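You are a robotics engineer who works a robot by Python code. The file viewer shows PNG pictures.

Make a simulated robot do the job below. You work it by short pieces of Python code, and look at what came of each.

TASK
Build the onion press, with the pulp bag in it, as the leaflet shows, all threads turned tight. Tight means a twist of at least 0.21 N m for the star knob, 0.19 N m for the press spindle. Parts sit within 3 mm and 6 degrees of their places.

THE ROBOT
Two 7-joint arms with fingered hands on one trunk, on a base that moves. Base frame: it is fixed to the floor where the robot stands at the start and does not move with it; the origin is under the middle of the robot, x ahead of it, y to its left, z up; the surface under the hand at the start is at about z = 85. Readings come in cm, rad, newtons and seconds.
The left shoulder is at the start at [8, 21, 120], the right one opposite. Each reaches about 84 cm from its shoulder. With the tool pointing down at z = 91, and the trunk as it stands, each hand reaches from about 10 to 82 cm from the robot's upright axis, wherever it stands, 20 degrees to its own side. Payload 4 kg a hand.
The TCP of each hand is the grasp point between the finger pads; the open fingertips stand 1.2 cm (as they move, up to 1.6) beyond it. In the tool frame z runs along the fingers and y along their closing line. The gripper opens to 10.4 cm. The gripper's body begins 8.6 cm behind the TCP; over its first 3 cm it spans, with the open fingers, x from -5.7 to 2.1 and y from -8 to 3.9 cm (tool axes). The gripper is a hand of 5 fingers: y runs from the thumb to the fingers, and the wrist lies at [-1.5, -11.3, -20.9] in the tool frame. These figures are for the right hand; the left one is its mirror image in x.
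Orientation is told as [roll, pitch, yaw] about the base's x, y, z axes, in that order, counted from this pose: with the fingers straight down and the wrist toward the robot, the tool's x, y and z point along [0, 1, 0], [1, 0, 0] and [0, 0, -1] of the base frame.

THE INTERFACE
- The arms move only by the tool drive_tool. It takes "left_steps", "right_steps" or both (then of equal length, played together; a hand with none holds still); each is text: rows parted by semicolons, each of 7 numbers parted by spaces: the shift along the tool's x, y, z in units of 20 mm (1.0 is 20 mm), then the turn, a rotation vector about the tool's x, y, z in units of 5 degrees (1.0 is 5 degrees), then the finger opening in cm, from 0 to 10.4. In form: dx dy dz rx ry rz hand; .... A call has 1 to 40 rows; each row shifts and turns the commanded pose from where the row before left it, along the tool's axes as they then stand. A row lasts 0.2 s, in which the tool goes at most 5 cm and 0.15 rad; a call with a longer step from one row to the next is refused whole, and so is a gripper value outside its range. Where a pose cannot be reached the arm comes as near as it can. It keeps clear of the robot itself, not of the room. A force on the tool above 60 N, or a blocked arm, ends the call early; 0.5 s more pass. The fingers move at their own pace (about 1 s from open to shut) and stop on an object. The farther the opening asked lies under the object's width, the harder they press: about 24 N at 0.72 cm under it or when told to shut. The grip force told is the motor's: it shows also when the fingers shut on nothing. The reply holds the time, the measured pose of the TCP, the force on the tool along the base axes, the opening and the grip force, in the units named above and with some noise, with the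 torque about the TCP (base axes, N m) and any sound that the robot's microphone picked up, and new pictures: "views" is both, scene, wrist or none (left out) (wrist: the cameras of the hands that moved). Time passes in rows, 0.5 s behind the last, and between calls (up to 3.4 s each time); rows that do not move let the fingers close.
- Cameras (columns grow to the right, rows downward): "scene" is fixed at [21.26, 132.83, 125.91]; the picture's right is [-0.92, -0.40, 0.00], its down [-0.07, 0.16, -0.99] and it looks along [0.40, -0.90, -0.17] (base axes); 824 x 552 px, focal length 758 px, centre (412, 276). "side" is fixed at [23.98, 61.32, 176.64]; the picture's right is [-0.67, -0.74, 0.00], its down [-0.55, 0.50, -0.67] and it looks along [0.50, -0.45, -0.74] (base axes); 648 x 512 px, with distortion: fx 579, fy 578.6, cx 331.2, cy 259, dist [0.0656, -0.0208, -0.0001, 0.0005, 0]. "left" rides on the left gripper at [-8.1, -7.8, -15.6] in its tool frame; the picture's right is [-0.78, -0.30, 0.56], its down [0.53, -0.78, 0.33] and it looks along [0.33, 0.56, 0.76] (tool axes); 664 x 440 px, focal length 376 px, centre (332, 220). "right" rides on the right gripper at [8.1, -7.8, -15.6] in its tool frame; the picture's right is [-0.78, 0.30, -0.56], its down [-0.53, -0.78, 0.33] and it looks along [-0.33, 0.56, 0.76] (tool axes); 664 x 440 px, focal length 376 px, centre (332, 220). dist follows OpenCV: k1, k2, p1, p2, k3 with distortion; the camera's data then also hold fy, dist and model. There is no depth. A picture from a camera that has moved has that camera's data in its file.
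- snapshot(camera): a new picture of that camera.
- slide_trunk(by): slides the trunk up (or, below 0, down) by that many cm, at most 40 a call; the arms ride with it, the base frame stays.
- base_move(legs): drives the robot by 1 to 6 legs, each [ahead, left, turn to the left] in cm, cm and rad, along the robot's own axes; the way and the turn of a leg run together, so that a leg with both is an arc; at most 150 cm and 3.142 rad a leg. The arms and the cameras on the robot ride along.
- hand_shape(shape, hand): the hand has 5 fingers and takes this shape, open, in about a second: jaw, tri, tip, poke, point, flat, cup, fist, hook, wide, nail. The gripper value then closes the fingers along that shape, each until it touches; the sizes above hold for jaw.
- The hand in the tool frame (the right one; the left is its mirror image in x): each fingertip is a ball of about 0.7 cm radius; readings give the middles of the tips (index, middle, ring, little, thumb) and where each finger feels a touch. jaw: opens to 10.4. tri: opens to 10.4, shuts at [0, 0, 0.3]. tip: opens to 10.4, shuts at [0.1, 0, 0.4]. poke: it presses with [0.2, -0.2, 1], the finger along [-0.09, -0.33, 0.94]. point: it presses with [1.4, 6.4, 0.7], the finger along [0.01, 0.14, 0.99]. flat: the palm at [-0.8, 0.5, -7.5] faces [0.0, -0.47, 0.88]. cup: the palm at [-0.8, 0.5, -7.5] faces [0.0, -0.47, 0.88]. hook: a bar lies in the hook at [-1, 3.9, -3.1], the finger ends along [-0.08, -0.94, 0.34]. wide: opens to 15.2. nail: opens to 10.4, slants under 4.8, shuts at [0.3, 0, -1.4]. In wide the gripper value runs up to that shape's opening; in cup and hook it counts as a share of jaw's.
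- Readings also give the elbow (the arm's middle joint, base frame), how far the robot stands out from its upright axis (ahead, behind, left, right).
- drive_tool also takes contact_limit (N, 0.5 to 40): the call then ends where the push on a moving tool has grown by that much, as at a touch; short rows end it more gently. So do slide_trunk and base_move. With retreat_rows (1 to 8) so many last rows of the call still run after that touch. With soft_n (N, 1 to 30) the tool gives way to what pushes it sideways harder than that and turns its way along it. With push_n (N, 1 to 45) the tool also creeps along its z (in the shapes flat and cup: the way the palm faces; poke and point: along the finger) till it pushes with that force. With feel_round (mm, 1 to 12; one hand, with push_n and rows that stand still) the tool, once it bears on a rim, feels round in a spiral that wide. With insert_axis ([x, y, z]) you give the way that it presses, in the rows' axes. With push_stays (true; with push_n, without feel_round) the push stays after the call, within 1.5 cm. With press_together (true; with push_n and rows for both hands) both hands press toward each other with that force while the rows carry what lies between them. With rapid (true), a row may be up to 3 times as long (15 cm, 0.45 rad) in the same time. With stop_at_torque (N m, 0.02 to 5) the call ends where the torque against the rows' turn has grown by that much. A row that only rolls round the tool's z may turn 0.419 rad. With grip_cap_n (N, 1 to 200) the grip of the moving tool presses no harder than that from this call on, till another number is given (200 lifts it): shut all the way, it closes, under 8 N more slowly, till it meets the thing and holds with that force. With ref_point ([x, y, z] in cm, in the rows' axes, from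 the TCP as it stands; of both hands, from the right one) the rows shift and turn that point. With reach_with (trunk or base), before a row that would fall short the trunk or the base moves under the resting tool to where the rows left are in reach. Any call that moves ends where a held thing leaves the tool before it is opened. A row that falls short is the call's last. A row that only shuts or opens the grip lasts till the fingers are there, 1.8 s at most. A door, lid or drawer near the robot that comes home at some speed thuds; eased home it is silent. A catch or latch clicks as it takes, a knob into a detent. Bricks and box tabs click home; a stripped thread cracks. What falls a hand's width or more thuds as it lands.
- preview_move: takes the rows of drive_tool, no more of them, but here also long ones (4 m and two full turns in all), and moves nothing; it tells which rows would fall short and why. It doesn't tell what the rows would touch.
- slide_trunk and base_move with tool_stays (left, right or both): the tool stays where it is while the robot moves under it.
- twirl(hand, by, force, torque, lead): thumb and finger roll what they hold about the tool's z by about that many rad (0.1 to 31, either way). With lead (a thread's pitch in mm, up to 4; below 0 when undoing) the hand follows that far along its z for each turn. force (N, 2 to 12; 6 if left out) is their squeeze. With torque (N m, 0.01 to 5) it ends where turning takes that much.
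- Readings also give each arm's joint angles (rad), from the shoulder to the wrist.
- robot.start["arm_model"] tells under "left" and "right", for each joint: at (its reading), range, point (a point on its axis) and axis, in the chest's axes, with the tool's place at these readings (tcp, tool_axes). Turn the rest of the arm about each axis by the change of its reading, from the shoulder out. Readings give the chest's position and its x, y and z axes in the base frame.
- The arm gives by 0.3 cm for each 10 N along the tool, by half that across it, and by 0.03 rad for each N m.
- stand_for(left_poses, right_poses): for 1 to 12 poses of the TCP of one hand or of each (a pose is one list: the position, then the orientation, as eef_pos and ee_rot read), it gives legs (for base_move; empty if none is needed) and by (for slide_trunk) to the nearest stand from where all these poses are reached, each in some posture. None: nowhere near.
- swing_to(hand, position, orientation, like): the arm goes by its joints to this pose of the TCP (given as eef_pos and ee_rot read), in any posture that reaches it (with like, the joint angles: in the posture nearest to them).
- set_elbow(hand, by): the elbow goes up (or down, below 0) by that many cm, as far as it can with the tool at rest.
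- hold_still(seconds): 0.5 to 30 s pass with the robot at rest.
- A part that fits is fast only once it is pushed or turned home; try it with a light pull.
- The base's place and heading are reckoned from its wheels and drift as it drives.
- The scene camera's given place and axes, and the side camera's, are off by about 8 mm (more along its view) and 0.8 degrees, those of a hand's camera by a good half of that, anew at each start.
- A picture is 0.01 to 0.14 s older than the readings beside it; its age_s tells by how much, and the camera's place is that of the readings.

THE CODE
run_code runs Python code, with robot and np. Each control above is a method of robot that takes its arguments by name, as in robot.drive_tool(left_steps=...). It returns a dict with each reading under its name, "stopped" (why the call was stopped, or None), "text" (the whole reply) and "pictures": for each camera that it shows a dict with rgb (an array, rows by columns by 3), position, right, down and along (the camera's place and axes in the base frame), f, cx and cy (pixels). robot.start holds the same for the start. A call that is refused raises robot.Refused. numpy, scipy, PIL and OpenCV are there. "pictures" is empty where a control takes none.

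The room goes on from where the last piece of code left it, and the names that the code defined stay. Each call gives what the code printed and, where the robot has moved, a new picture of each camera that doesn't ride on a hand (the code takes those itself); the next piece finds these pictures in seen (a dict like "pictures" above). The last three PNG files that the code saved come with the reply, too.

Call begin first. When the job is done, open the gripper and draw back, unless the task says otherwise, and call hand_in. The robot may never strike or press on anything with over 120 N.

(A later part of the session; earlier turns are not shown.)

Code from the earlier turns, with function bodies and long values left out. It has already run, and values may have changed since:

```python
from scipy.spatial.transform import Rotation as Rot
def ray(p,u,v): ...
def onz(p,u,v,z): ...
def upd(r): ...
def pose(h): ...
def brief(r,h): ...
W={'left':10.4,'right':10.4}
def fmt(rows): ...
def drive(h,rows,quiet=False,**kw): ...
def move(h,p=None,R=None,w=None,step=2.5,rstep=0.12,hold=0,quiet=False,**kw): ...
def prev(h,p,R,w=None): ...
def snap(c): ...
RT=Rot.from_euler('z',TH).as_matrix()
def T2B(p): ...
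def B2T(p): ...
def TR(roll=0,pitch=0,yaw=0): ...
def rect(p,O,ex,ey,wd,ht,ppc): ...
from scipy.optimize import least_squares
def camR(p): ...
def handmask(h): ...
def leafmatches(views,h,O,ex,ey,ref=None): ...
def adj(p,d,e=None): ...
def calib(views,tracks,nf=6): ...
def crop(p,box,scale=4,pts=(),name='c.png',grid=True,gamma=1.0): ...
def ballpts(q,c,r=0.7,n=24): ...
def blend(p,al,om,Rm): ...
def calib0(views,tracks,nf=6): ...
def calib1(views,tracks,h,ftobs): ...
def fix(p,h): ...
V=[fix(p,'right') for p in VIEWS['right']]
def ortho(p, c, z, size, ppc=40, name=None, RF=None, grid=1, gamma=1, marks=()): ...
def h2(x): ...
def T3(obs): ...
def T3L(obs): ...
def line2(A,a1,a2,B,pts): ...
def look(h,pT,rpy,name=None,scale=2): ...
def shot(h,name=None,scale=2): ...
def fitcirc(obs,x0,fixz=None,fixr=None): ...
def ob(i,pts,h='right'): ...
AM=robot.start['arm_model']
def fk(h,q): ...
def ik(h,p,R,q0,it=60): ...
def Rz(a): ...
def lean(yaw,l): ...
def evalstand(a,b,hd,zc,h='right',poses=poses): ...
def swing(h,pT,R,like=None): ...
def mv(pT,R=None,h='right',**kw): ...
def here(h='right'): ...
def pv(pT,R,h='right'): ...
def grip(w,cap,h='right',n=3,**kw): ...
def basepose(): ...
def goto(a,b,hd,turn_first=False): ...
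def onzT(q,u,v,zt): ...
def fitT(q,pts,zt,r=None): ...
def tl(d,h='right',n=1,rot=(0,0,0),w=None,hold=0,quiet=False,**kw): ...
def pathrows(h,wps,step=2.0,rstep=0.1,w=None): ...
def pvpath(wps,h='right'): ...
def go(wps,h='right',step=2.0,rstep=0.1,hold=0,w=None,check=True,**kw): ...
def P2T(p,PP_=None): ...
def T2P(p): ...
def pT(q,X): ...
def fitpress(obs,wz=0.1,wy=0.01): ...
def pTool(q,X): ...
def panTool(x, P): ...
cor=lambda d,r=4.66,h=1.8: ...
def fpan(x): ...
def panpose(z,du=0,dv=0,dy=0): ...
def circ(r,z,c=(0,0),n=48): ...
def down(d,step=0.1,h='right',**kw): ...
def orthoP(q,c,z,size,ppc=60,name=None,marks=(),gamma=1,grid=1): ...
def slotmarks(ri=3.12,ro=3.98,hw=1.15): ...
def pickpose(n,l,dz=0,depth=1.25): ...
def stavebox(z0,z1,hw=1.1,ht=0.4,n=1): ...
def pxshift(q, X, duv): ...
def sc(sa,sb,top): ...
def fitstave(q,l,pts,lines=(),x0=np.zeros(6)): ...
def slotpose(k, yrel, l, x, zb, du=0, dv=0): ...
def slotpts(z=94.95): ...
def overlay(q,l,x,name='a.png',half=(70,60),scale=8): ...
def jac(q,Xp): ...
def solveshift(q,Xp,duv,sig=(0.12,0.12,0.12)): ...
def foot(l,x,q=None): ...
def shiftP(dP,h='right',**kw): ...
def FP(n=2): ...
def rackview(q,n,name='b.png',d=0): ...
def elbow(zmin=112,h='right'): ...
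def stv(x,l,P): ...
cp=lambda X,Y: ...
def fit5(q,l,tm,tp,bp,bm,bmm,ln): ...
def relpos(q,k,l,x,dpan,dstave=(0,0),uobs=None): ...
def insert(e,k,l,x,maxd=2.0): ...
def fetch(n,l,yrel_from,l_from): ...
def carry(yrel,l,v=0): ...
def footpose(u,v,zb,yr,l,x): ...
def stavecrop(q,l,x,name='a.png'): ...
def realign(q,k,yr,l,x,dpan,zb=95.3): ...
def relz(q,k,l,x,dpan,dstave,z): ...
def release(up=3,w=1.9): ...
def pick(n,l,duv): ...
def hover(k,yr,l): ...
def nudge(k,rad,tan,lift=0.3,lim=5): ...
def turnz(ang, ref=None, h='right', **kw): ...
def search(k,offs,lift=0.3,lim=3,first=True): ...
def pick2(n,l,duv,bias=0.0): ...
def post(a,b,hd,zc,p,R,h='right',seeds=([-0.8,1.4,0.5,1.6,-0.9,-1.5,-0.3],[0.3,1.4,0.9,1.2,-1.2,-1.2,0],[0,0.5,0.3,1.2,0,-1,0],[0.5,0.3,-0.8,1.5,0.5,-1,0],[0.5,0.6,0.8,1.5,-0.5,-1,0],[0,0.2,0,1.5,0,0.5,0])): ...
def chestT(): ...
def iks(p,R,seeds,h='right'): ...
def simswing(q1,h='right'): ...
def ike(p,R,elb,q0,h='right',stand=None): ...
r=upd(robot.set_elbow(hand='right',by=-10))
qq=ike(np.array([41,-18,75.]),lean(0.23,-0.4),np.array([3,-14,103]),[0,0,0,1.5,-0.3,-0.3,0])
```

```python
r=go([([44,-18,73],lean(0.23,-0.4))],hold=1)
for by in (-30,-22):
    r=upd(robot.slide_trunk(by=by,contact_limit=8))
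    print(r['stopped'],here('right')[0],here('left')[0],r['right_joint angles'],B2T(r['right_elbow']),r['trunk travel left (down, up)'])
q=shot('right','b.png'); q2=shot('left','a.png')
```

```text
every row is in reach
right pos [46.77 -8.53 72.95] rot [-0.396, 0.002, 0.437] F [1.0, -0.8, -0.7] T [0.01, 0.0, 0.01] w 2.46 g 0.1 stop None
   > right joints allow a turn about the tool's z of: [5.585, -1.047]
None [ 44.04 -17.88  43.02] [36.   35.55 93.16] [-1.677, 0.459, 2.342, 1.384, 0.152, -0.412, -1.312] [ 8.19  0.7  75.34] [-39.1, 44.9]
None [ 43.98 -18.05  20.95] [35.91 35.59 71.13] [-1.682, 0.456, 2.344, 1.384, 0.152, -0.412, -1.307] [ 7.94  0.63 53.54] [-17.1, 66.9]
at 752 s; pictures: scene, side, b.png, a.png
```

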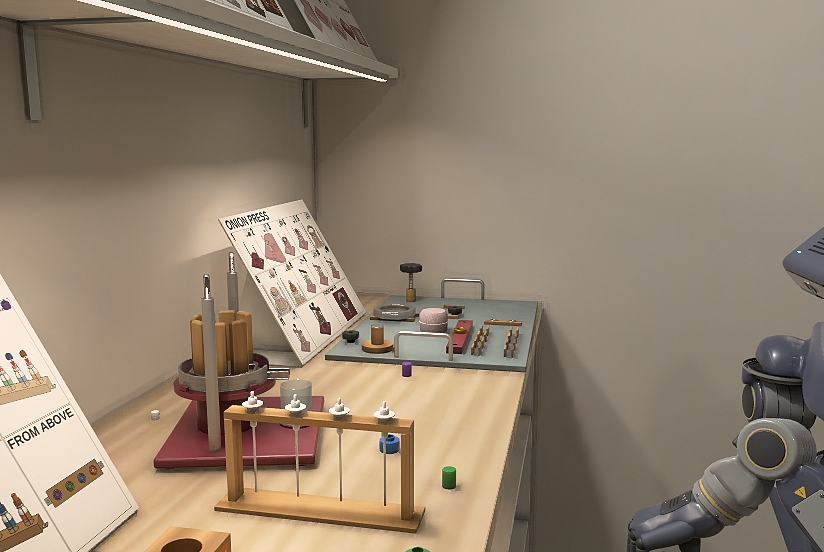

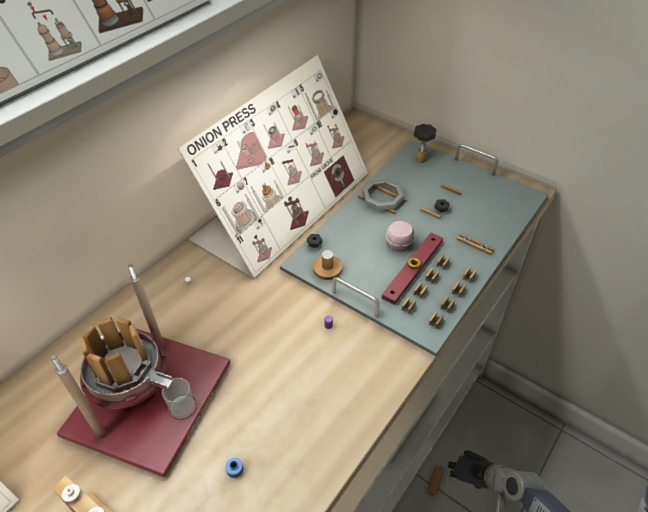

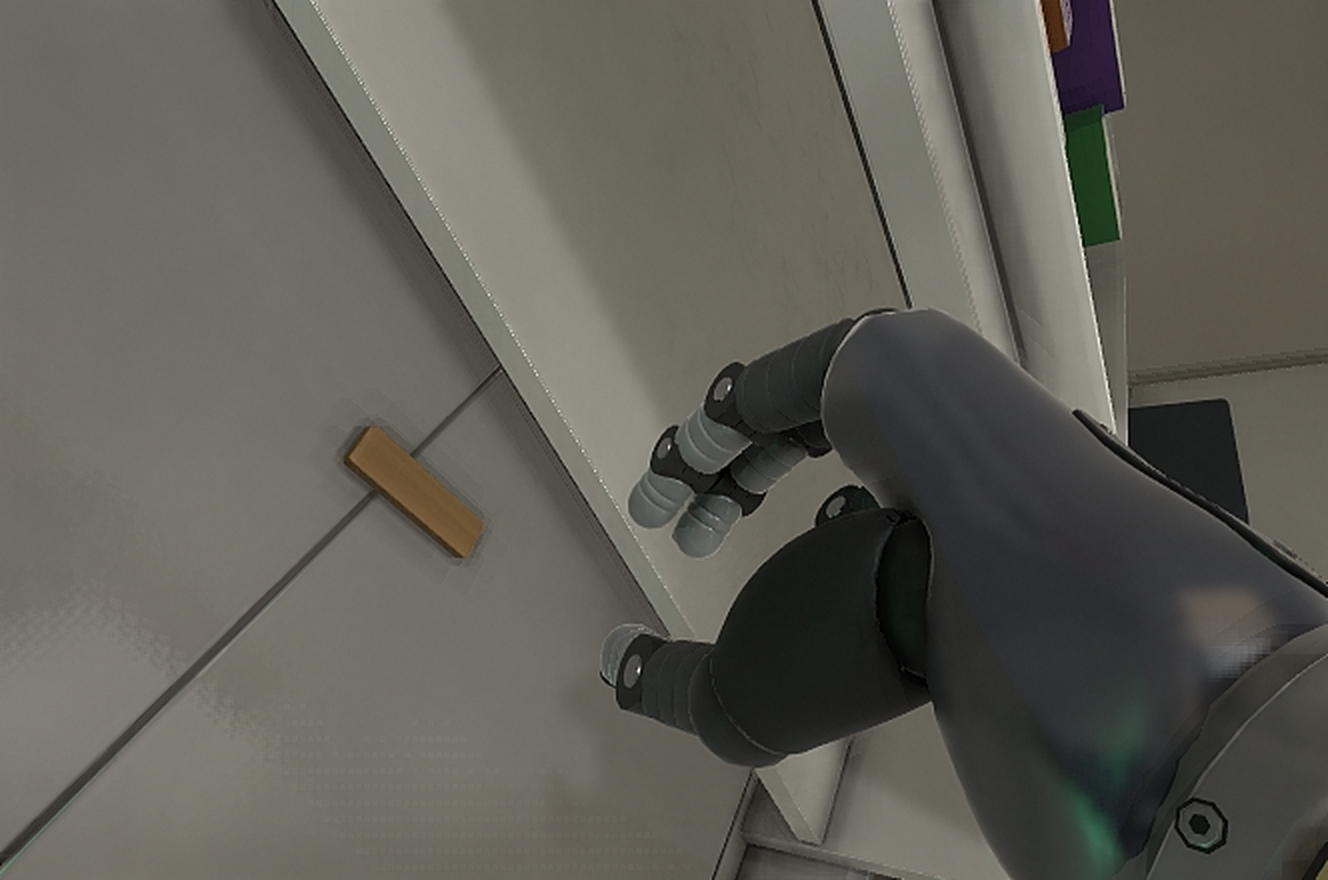

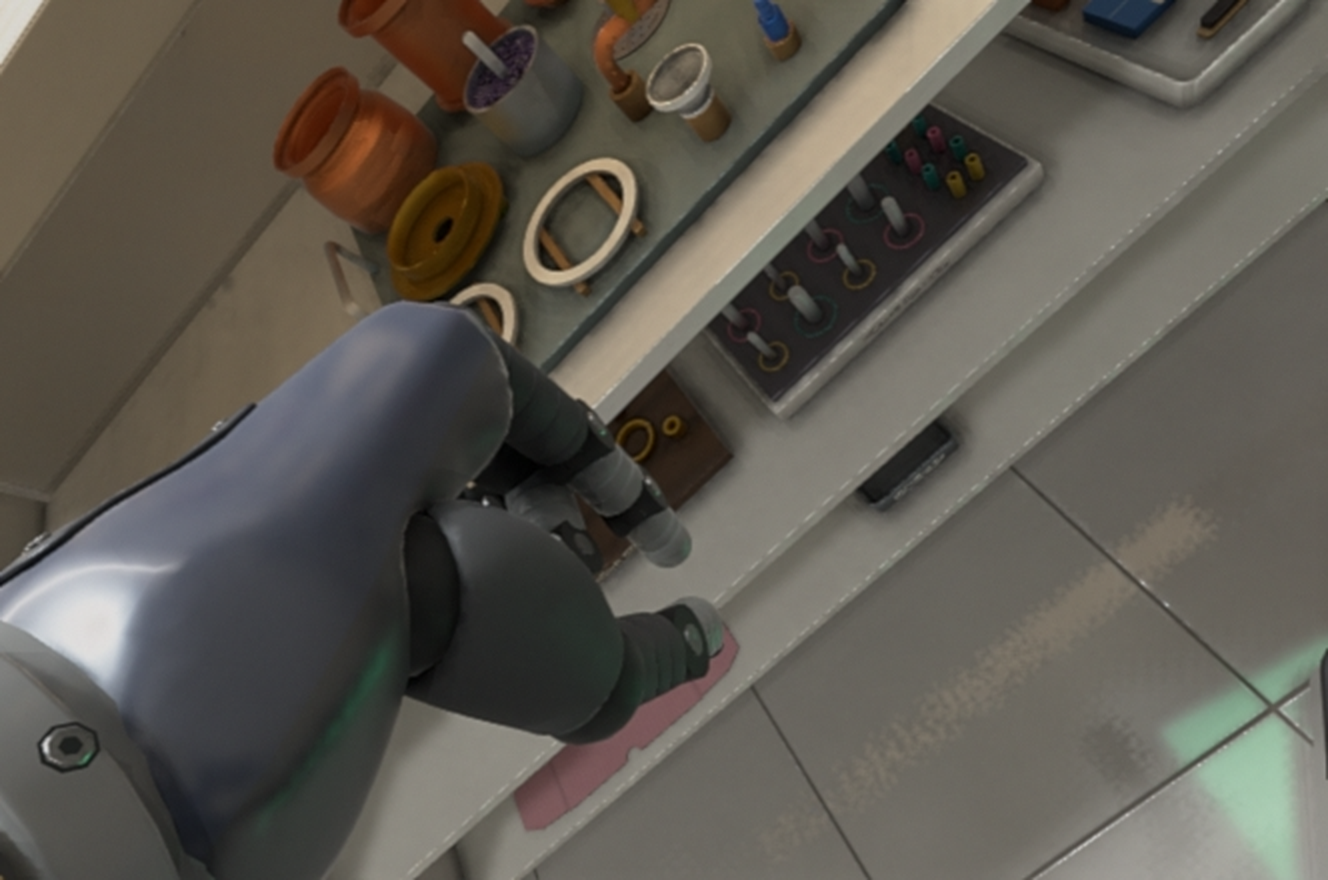

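```python
q=V[-1];print(len(V))
def edge_az(obs):
    A=[];b=[]
    for qq,uv in obs:
        o,d=ray(qq,*h2(uv));o=B2T(o);d=B2T(d);n=np.array([d[2],-d[0]]);n/=np.linalg.norm(n);A.append(n);b.append(n@o[[0,2]])
    return np.linalg.lstsq(np.array(A),np.array(b),rcond=None)[0]
print('lower edge',edge_az([(V[-1],(502,368)),(V[-2],(180,462)),(V[-3],(200,527))]))
print('upper edge',edge_az([(V[-1],(497,305)),(V[-2],(190,462))]))
print('2nd shelf lower',edge_az([(V[-1],(870,170)),(V[-2],(300,472))]))
c=B2T(onz(q,*h2((415,492)),0.8));print(c)
ortho(q,c[:2],0.8,12,70,'a.png',gamma=0.7)
```

```text
118
lower edge [57.05  5.1 ]
upper edge [57.26  6.88]
2nd shelf lower [57.26 25.04]
[ 51.62 -20.17   0.8 ]
at 752 s; pictures: a.png
```

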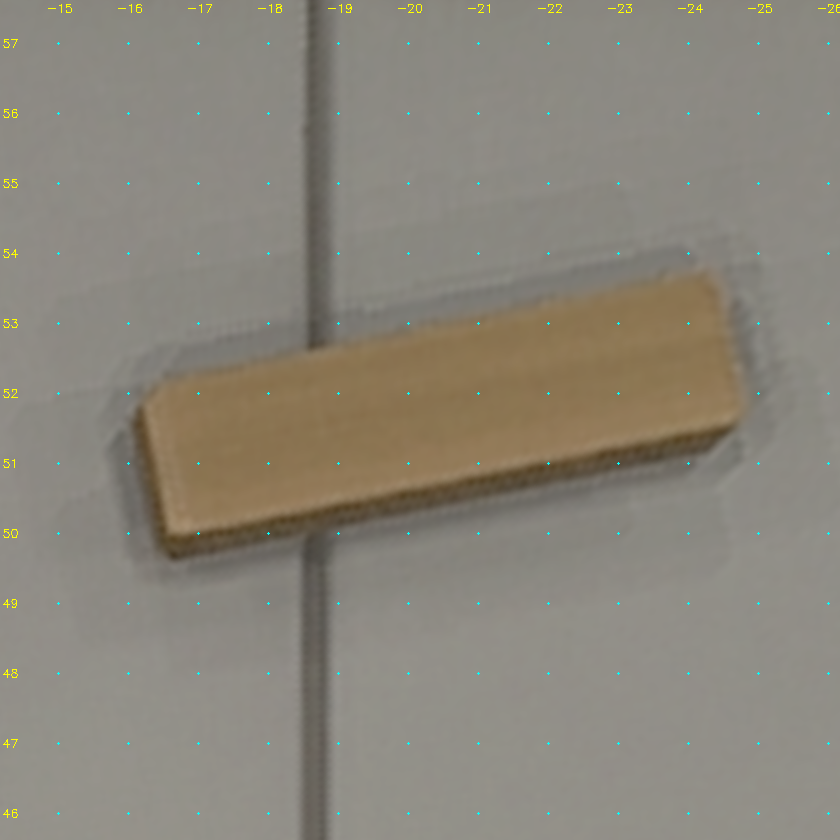

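```python
r=upd(robot.hand_shape(shape='poke',hand='right'));print(r['right_width'],r['right_fingertips']);W['right']=0
r=upd(robot.slide_trunk(by=-12,contact_limit=8))
print(r['stopped'],here('right')[0],r['right_joint angles'],B2T(r['right_elbow']),r['trunk travel left (down, up)'])
Rp=Rot.from_euler('y',-0.15).as_matrix()@lean(0.05,-0.2);print(Rp@[0,0,1])
tip=np.array([0.2,-0.2,1.0])
pvpath([(np.array([51.9,-20.5,3])-Rp@tip,Rp),(np.array([51.9,-20.5,0.6])-Rp@tip,Rp),(np.array([45,-20.5,0.6])-Rp@tip,Rp)])
q=shot('right','b.png')
```

```text
0.0 [[0.24, 0.52, 0.52], [-0.86, -0.29, -4.31], [-2.54, -0.66, -5.37], [-3.81, -0.91, -5.58], [1.02, 0.02, -3.96]]
None [ 43.95 -18.04   9.01] [-1.679, 0.452, 2.339, 1.377, 0.15, -0.408, -1.304] [ 8.3   0.54 41.18] [-5.1, 78.9]
[ 0.16 -0.2  -0.97]
every row is in reach
at 762 s; pictures: scene, side, b.png
```

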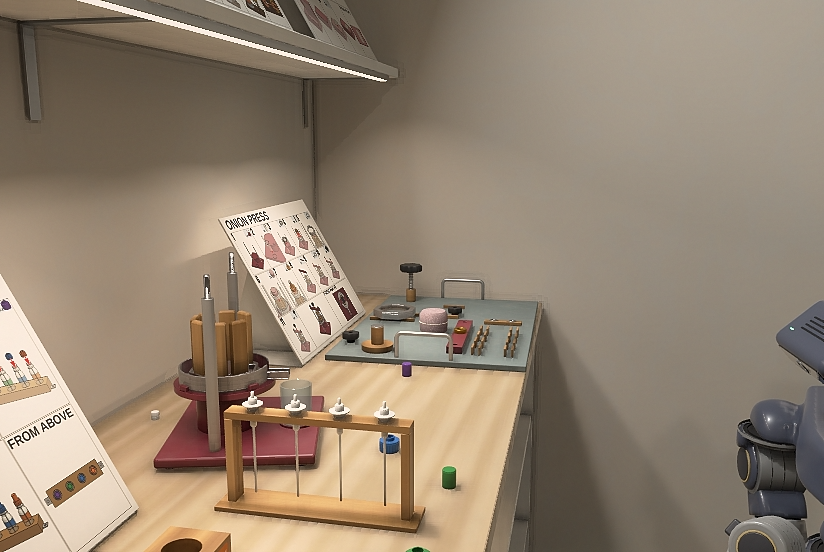

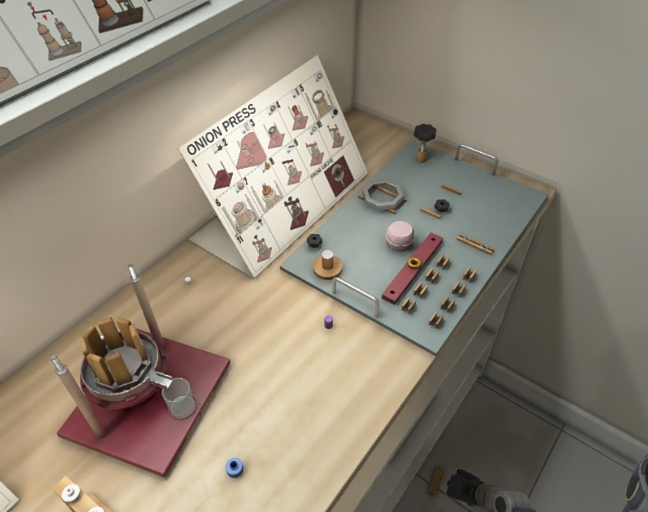

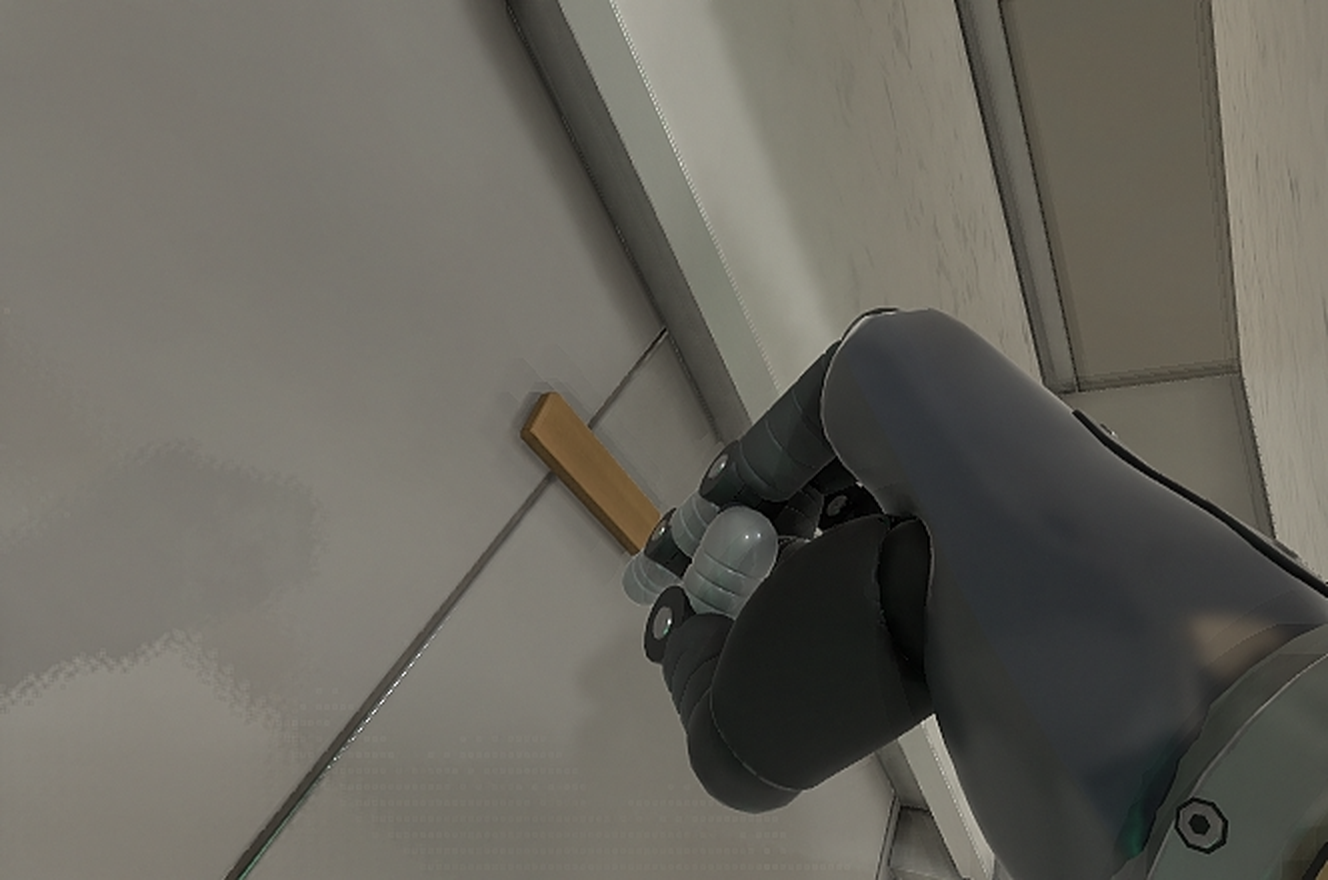

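```python
tip=np.array([0.24,0.45,0.5])
r=go([(np.array([47,-20.5,4.5])-Rp@tip,Rp)],quiet=True)
r=go([(np.array([51.9,-20.5,2.6])-Rp@tip,Rp)],step=0.6,contact_limit=4,hold=1)
assert not r['stopped']
q=shot('right','a.png')
r=down(1.6,contact_limit=2.5)
print(here()[0]+here()[1]@tip)
```

```text
every row is in reach
every row is in reach
right pos [54.6  -9.92  2.98] rot [-0.21, -0.152, 0.254] F [0.0, -0.2, 0.5] T [0.03, 0.01, 0.03] w 0.0 g 0.1 stop None
   > right joints allow a turn about the tool's z of: [1.571, -1.745]
right pos [54.56 -9.79  1.86] rot [-0.21, -0.154, 0.254] F [-0.4, -0.3, 3.5] T [-0.01, -0.01, 0.04] w 0.0 g 0.1 stop stopped in row 14 (right hand): the force on the tool changed by as much as was asked; the commanded pose now lies on the row's line, as far along as the tool got
   > right_touch: [[0.55, 0.4, 1.1], -, -, -, -]
   > right joints allow a turn about the tool's z of: [1.571, -1.571]
   > stopped in row 14 (right hand): the force on the tool changed by as much as was asked; the commanded pose now lies on the row's line, as far along as the tool got
[ 51.92 -20.59   1.4 ]
at 770 s; pictures: scene, side, a.png
```

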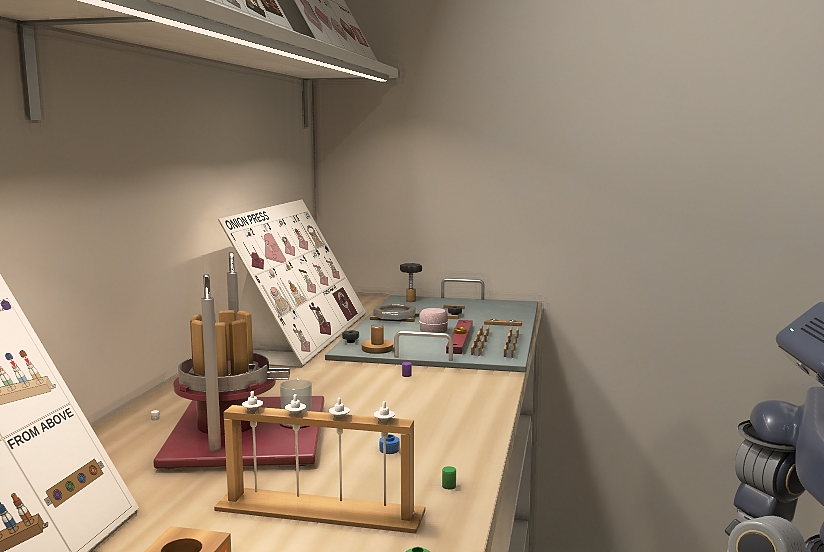

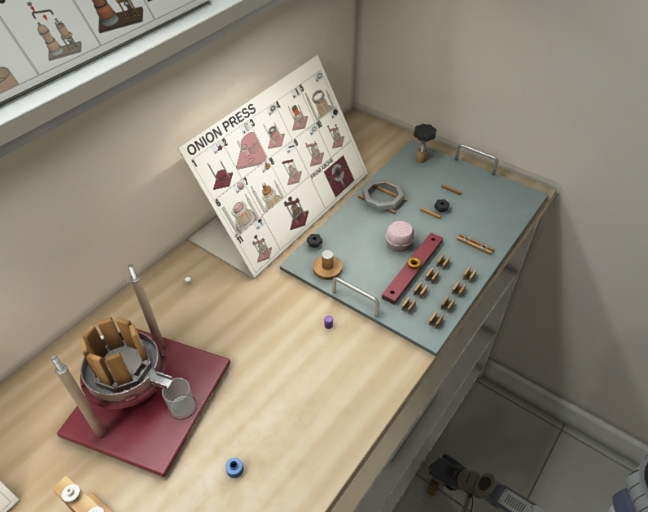

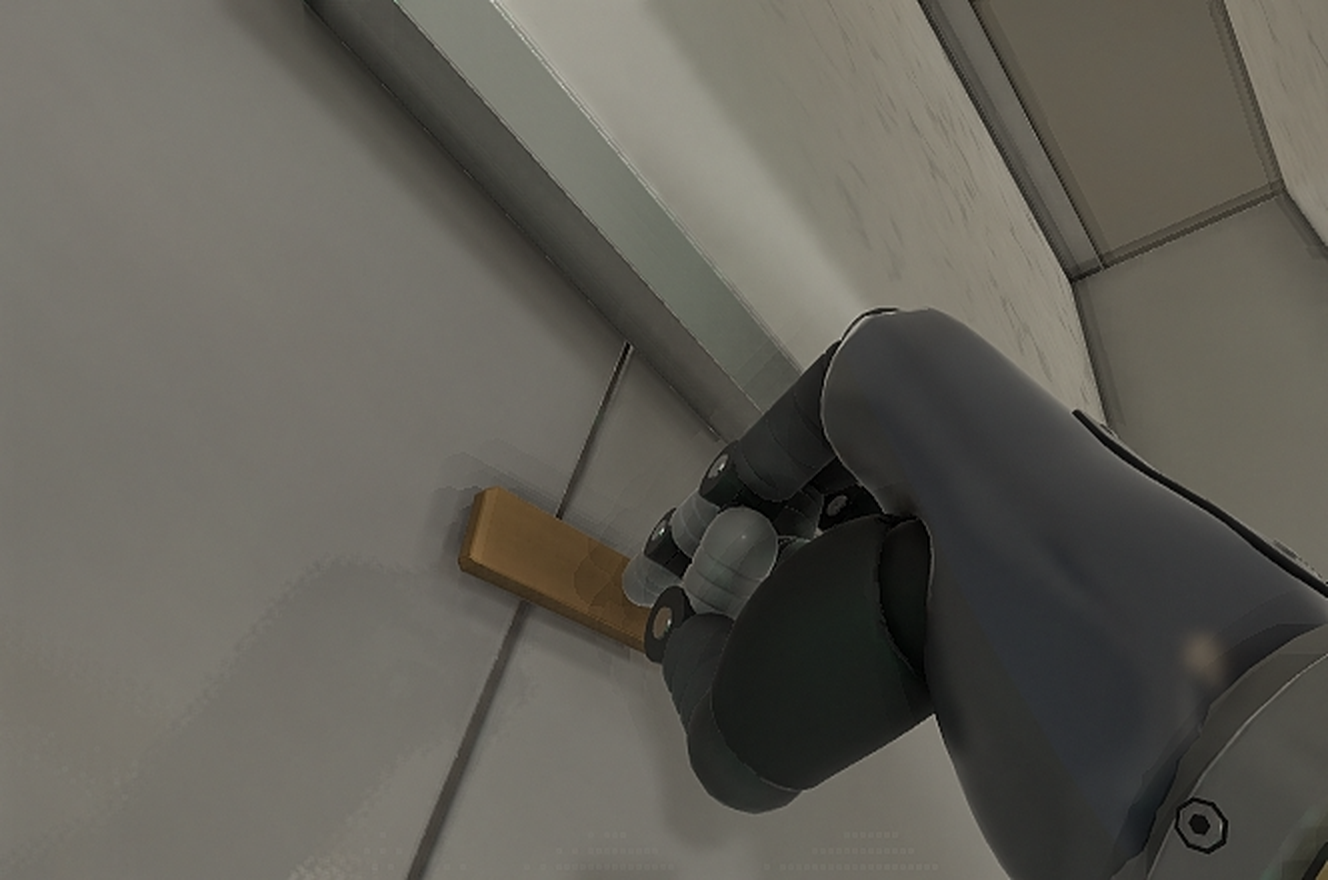

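```python
p,R=pose('right')
r=tl(R.T@RT@np.array([-4.5,0,0]),n=12,hold=1)
q=shot('right','a.png')
r=down(-4,step=1,quiet=True)
r=upd(robot.hand_shape(shape='nail',hand='right'));print(r['right_width'],r['right_fingertips']);W['right']=r['right_width']
r=tl([0,0,0],w=3.3,hold=4);print(r['right_fingertips'])
q=shot('right','b.png')
```

```text
right pos [ 50.14 -10.58   1.88] rot [-0.21, -0.152, 0.254] F [-0.5, -0.3, 0.3] T [0.0, -0.03, -0.01] w 0.0 g 0.1 stop None
   > right joints allow a turn about the tool's z of: [0.0, -0.698]
9.41 [[0.05, 5.43, 0.37], [-0.89, -0.44, -4.73], [-2.51, -0.67, -5.5], [-3.72, -0.83, -6.04], [0.0, -5.65, 0.18]]
right pos [ 50.25 -10.81   5.97] rot [-0.21, -0.152, 0.254] F [0.8, 0.6, -0.2] T [0.0, 0.0, -0.04] w 3.19 g 0.0 stop None
   > right joints allow a turn about the tool's z of: [5.585, -1.047]
[[0.24, 2.24, -1.43], [-0.89, -0.44, -4.73], [-2.51, -0.67, -5.5], [-3.59, -0.76, -6.16], [0.17, -2.38, -1.46]]
at 778 s; pictures: scene, side, a.png, b.png
```

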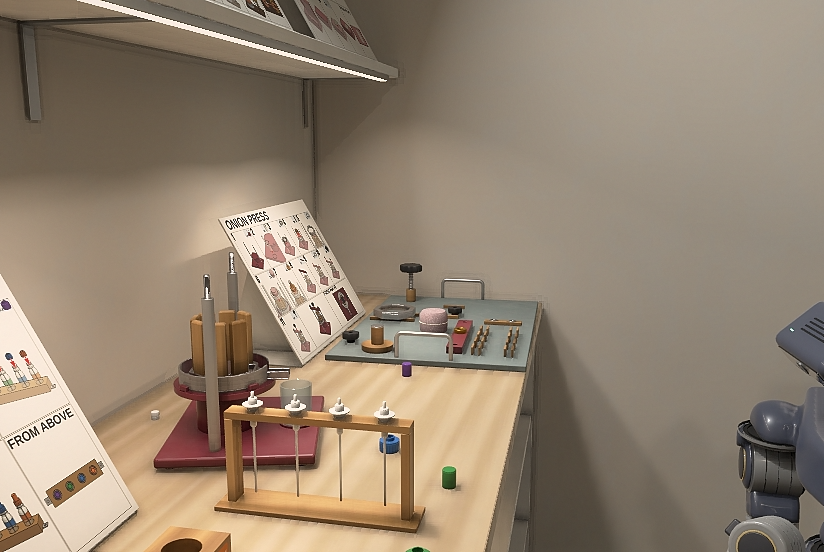

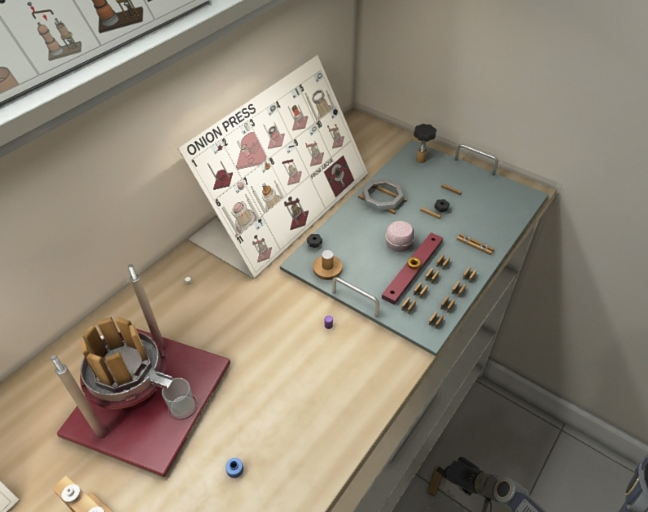

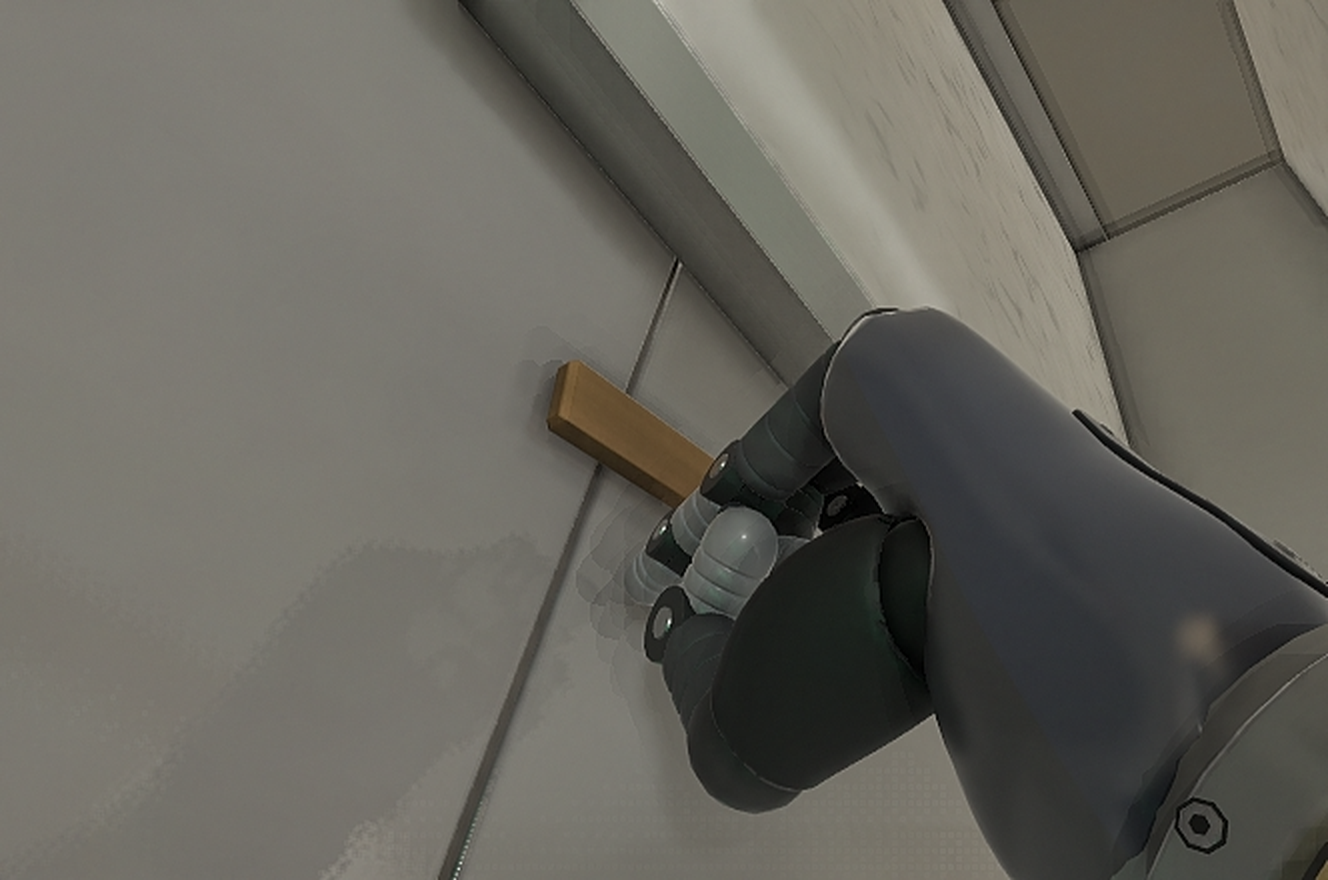

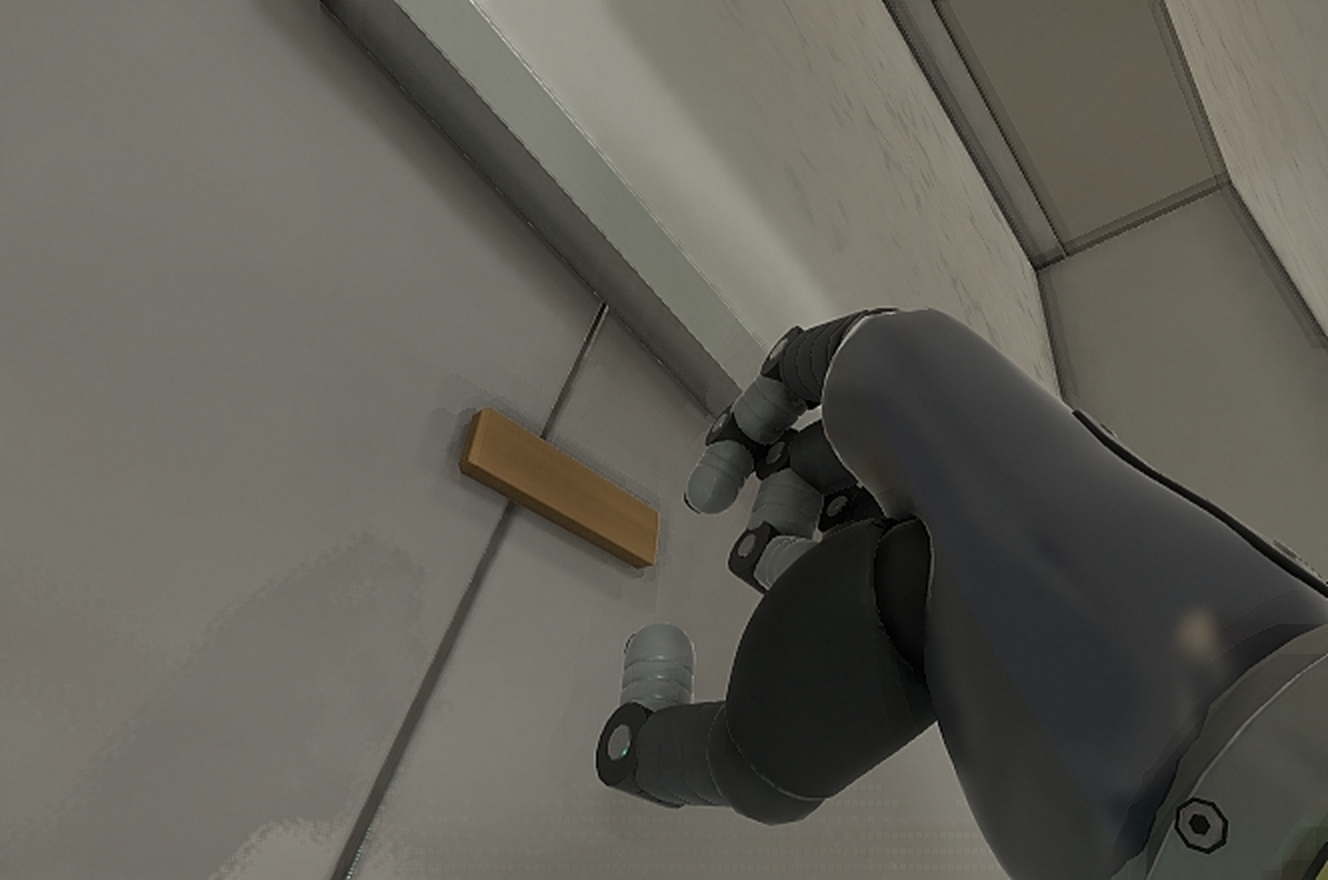

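```python
r=upd(robot.hand_shape(shape='poke',hand='right'));W['right']=0
Rp=Rot.from_euler('y',-0.33).as_matrix()@lean(0.05,-0.2)
r=go([(np.array([50,-20.2,3.5])-Rp@tip,Rp)])
r=go([(np.array([54.1,-20.1,2.2])-Rp@tip,Rp)],step=0.5,contact_limit=4,hold=1)
assert not r['stopped']
r=down(1.9,contact_limit=2.5)
print(here()[0]+here()[1]@tip)
q=shot('right','a.png')
```

```text
every row is in reach
right pos [52.49 -9.67  3.92] rot [-0.216, -0.326, 0.261] F [0.1, 1.1, -0.5] T [-0.01, -0.05, 0.01] w 0.02 g 0.0 stop None
   > right joints allow a turn about the tool's z of: [0.0, -0.873]
every row is in reach
right pos [56.51 -9.04  2.36] rot [-0.216, -0.332, 0.257] F [-0.1, 0.6, -0.4] T [0.02, 0.0, -0.01] w 0.02 g 0.1 stop None
   > right joints allow a turn about the tool's z of: [0.349, -2.094]
right pos [56.41 -8.97  1.11] rot [-0.214, -0.334, 0.261] F [-1.4, -0.4, 2.8] T [0.01, 0.0, -0.01] w 0.02 g 0.0 stop stopped in row 18 (right hand): the force on the tool changed by as much as was asked; the commanded pose now lies on the row's line, as far along as the tool got
   > right_touch: [[0.55, 0.25, 1.09], -, -, -, -]
   > right joints allow a turn about the tool's z of: [0.175, -1.745]
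   > stopped in row 18 (right hand): the force on the tool changed by as much as was asked; the commanded pose now lies on the row's line, as far along as the tool got
[ 53.98 -20.16   0.75]
at 788 s; pictures: scene, side, a.png
```

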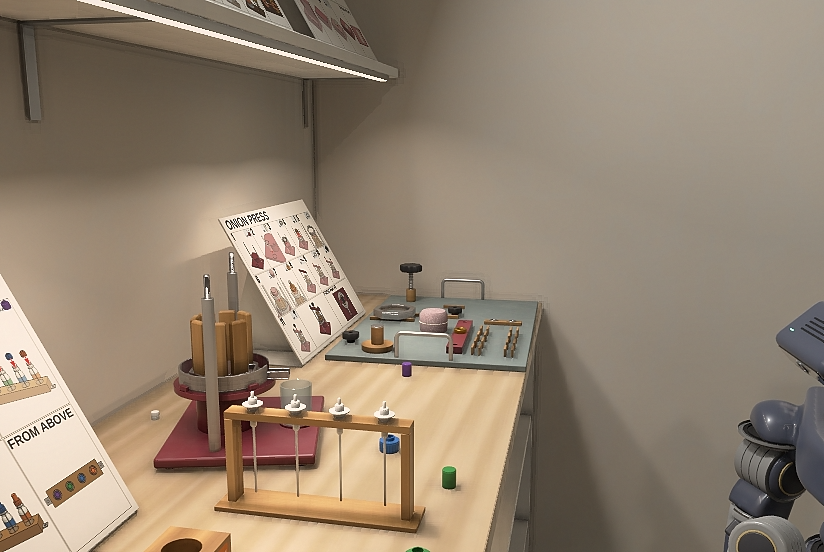

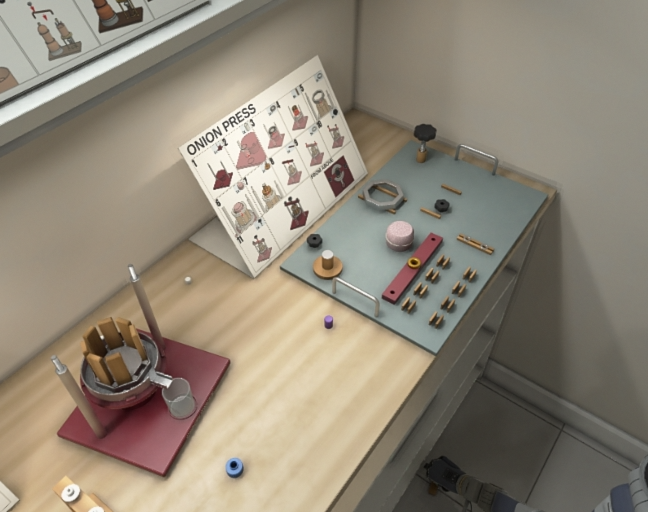

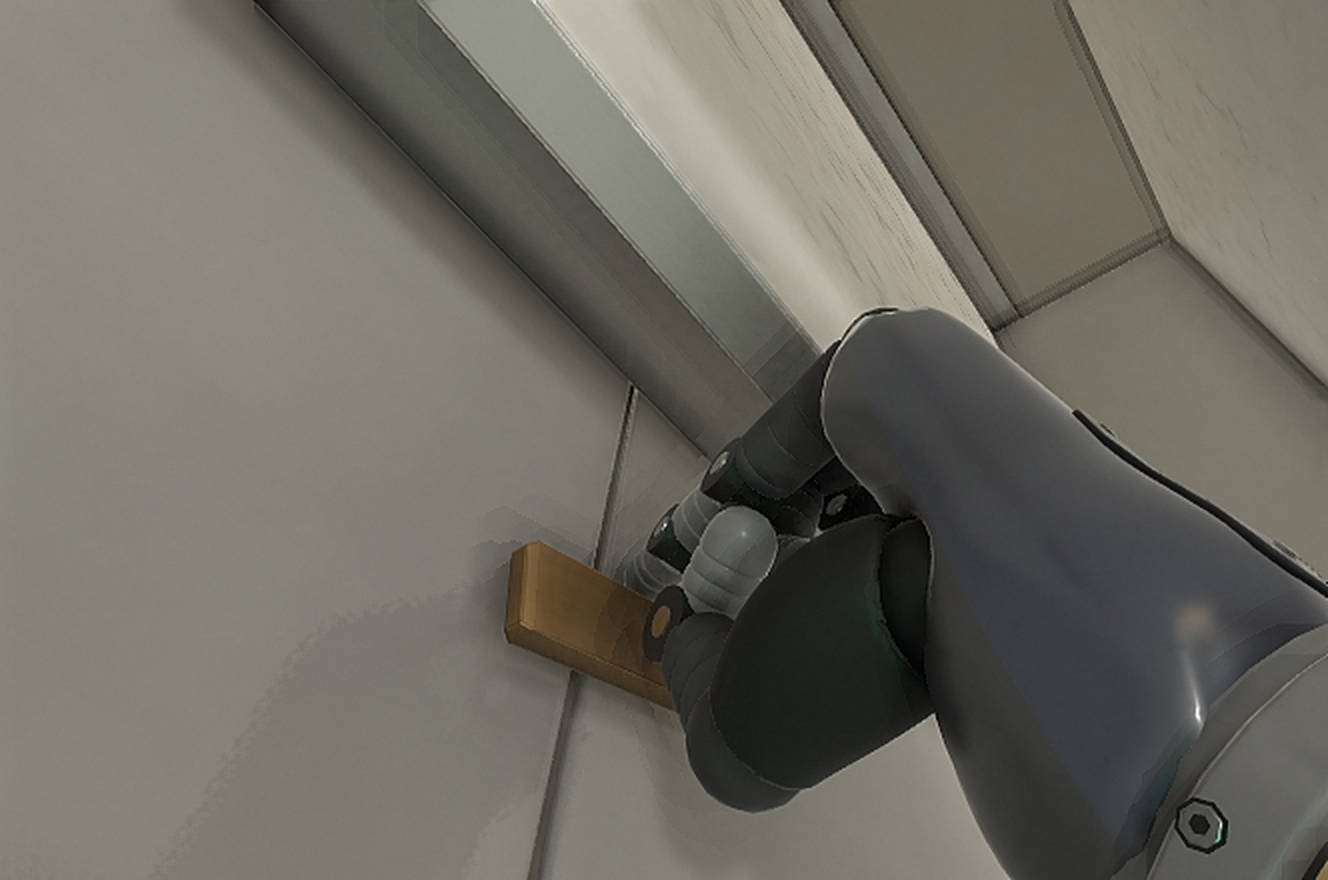

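```python
r=down(-0.1,quiet=True)
p,R=pose('right')
r=tl(R.T@RT@np.array([-4.5,-0.5,0]),n=14,hold=1,contact_limit=6)
q=shot('right','a.png')
r=tl(R.T@RT@np.array([0.4,0,0]),n=1,quiet=True)
r=down(-4,step=1,quiet=True)
r=go([(np.array([46,-21,6.]),lean(0.2,-0.25))])
r=upd(robot.hand_shape(shape='nail',hand='right'));W['right']=r['right_width']
r=tl([0,0,0],w=3.3,hold=4,quiet=True);print(r['right_fingertips'])
q=shot('right','b.png');ortho(q,(48,-21),0.8,12,70,'c.png',gamma=0.7)
```

```text
right pos [ 52.17 -10.4    1.09] rot [-0.214, -0.332, 0.259] F [-0.4, 0.3, -0.5] T [0.01, -0.02, 0.01] w 0.02 g 0.1 stop None
   > right joints allow a turn about the tool's z of: [0.0, -2.793]
every row is in reach
right pos [ 49.29 -11.26   6.05] rot [-0.25, 0.004, 0.403] F [-0.1, -1.0, 0.7] T [0.02, -0.02, -0.04] w 0.02 g 0.1 stop None
   > right joints allow a turn about the tool's z of: [2.618, -2.443]
[[0.21, 2.43, -1.47], [-0.89, -0.42, -4.65], [-2.51, -0.66, -5.48], [-3.55, -0.77, -6.25], [0.21, -2.4, -1.49]]
at 800 s; pictures: scene, side, a.png, b.png, c.png
```

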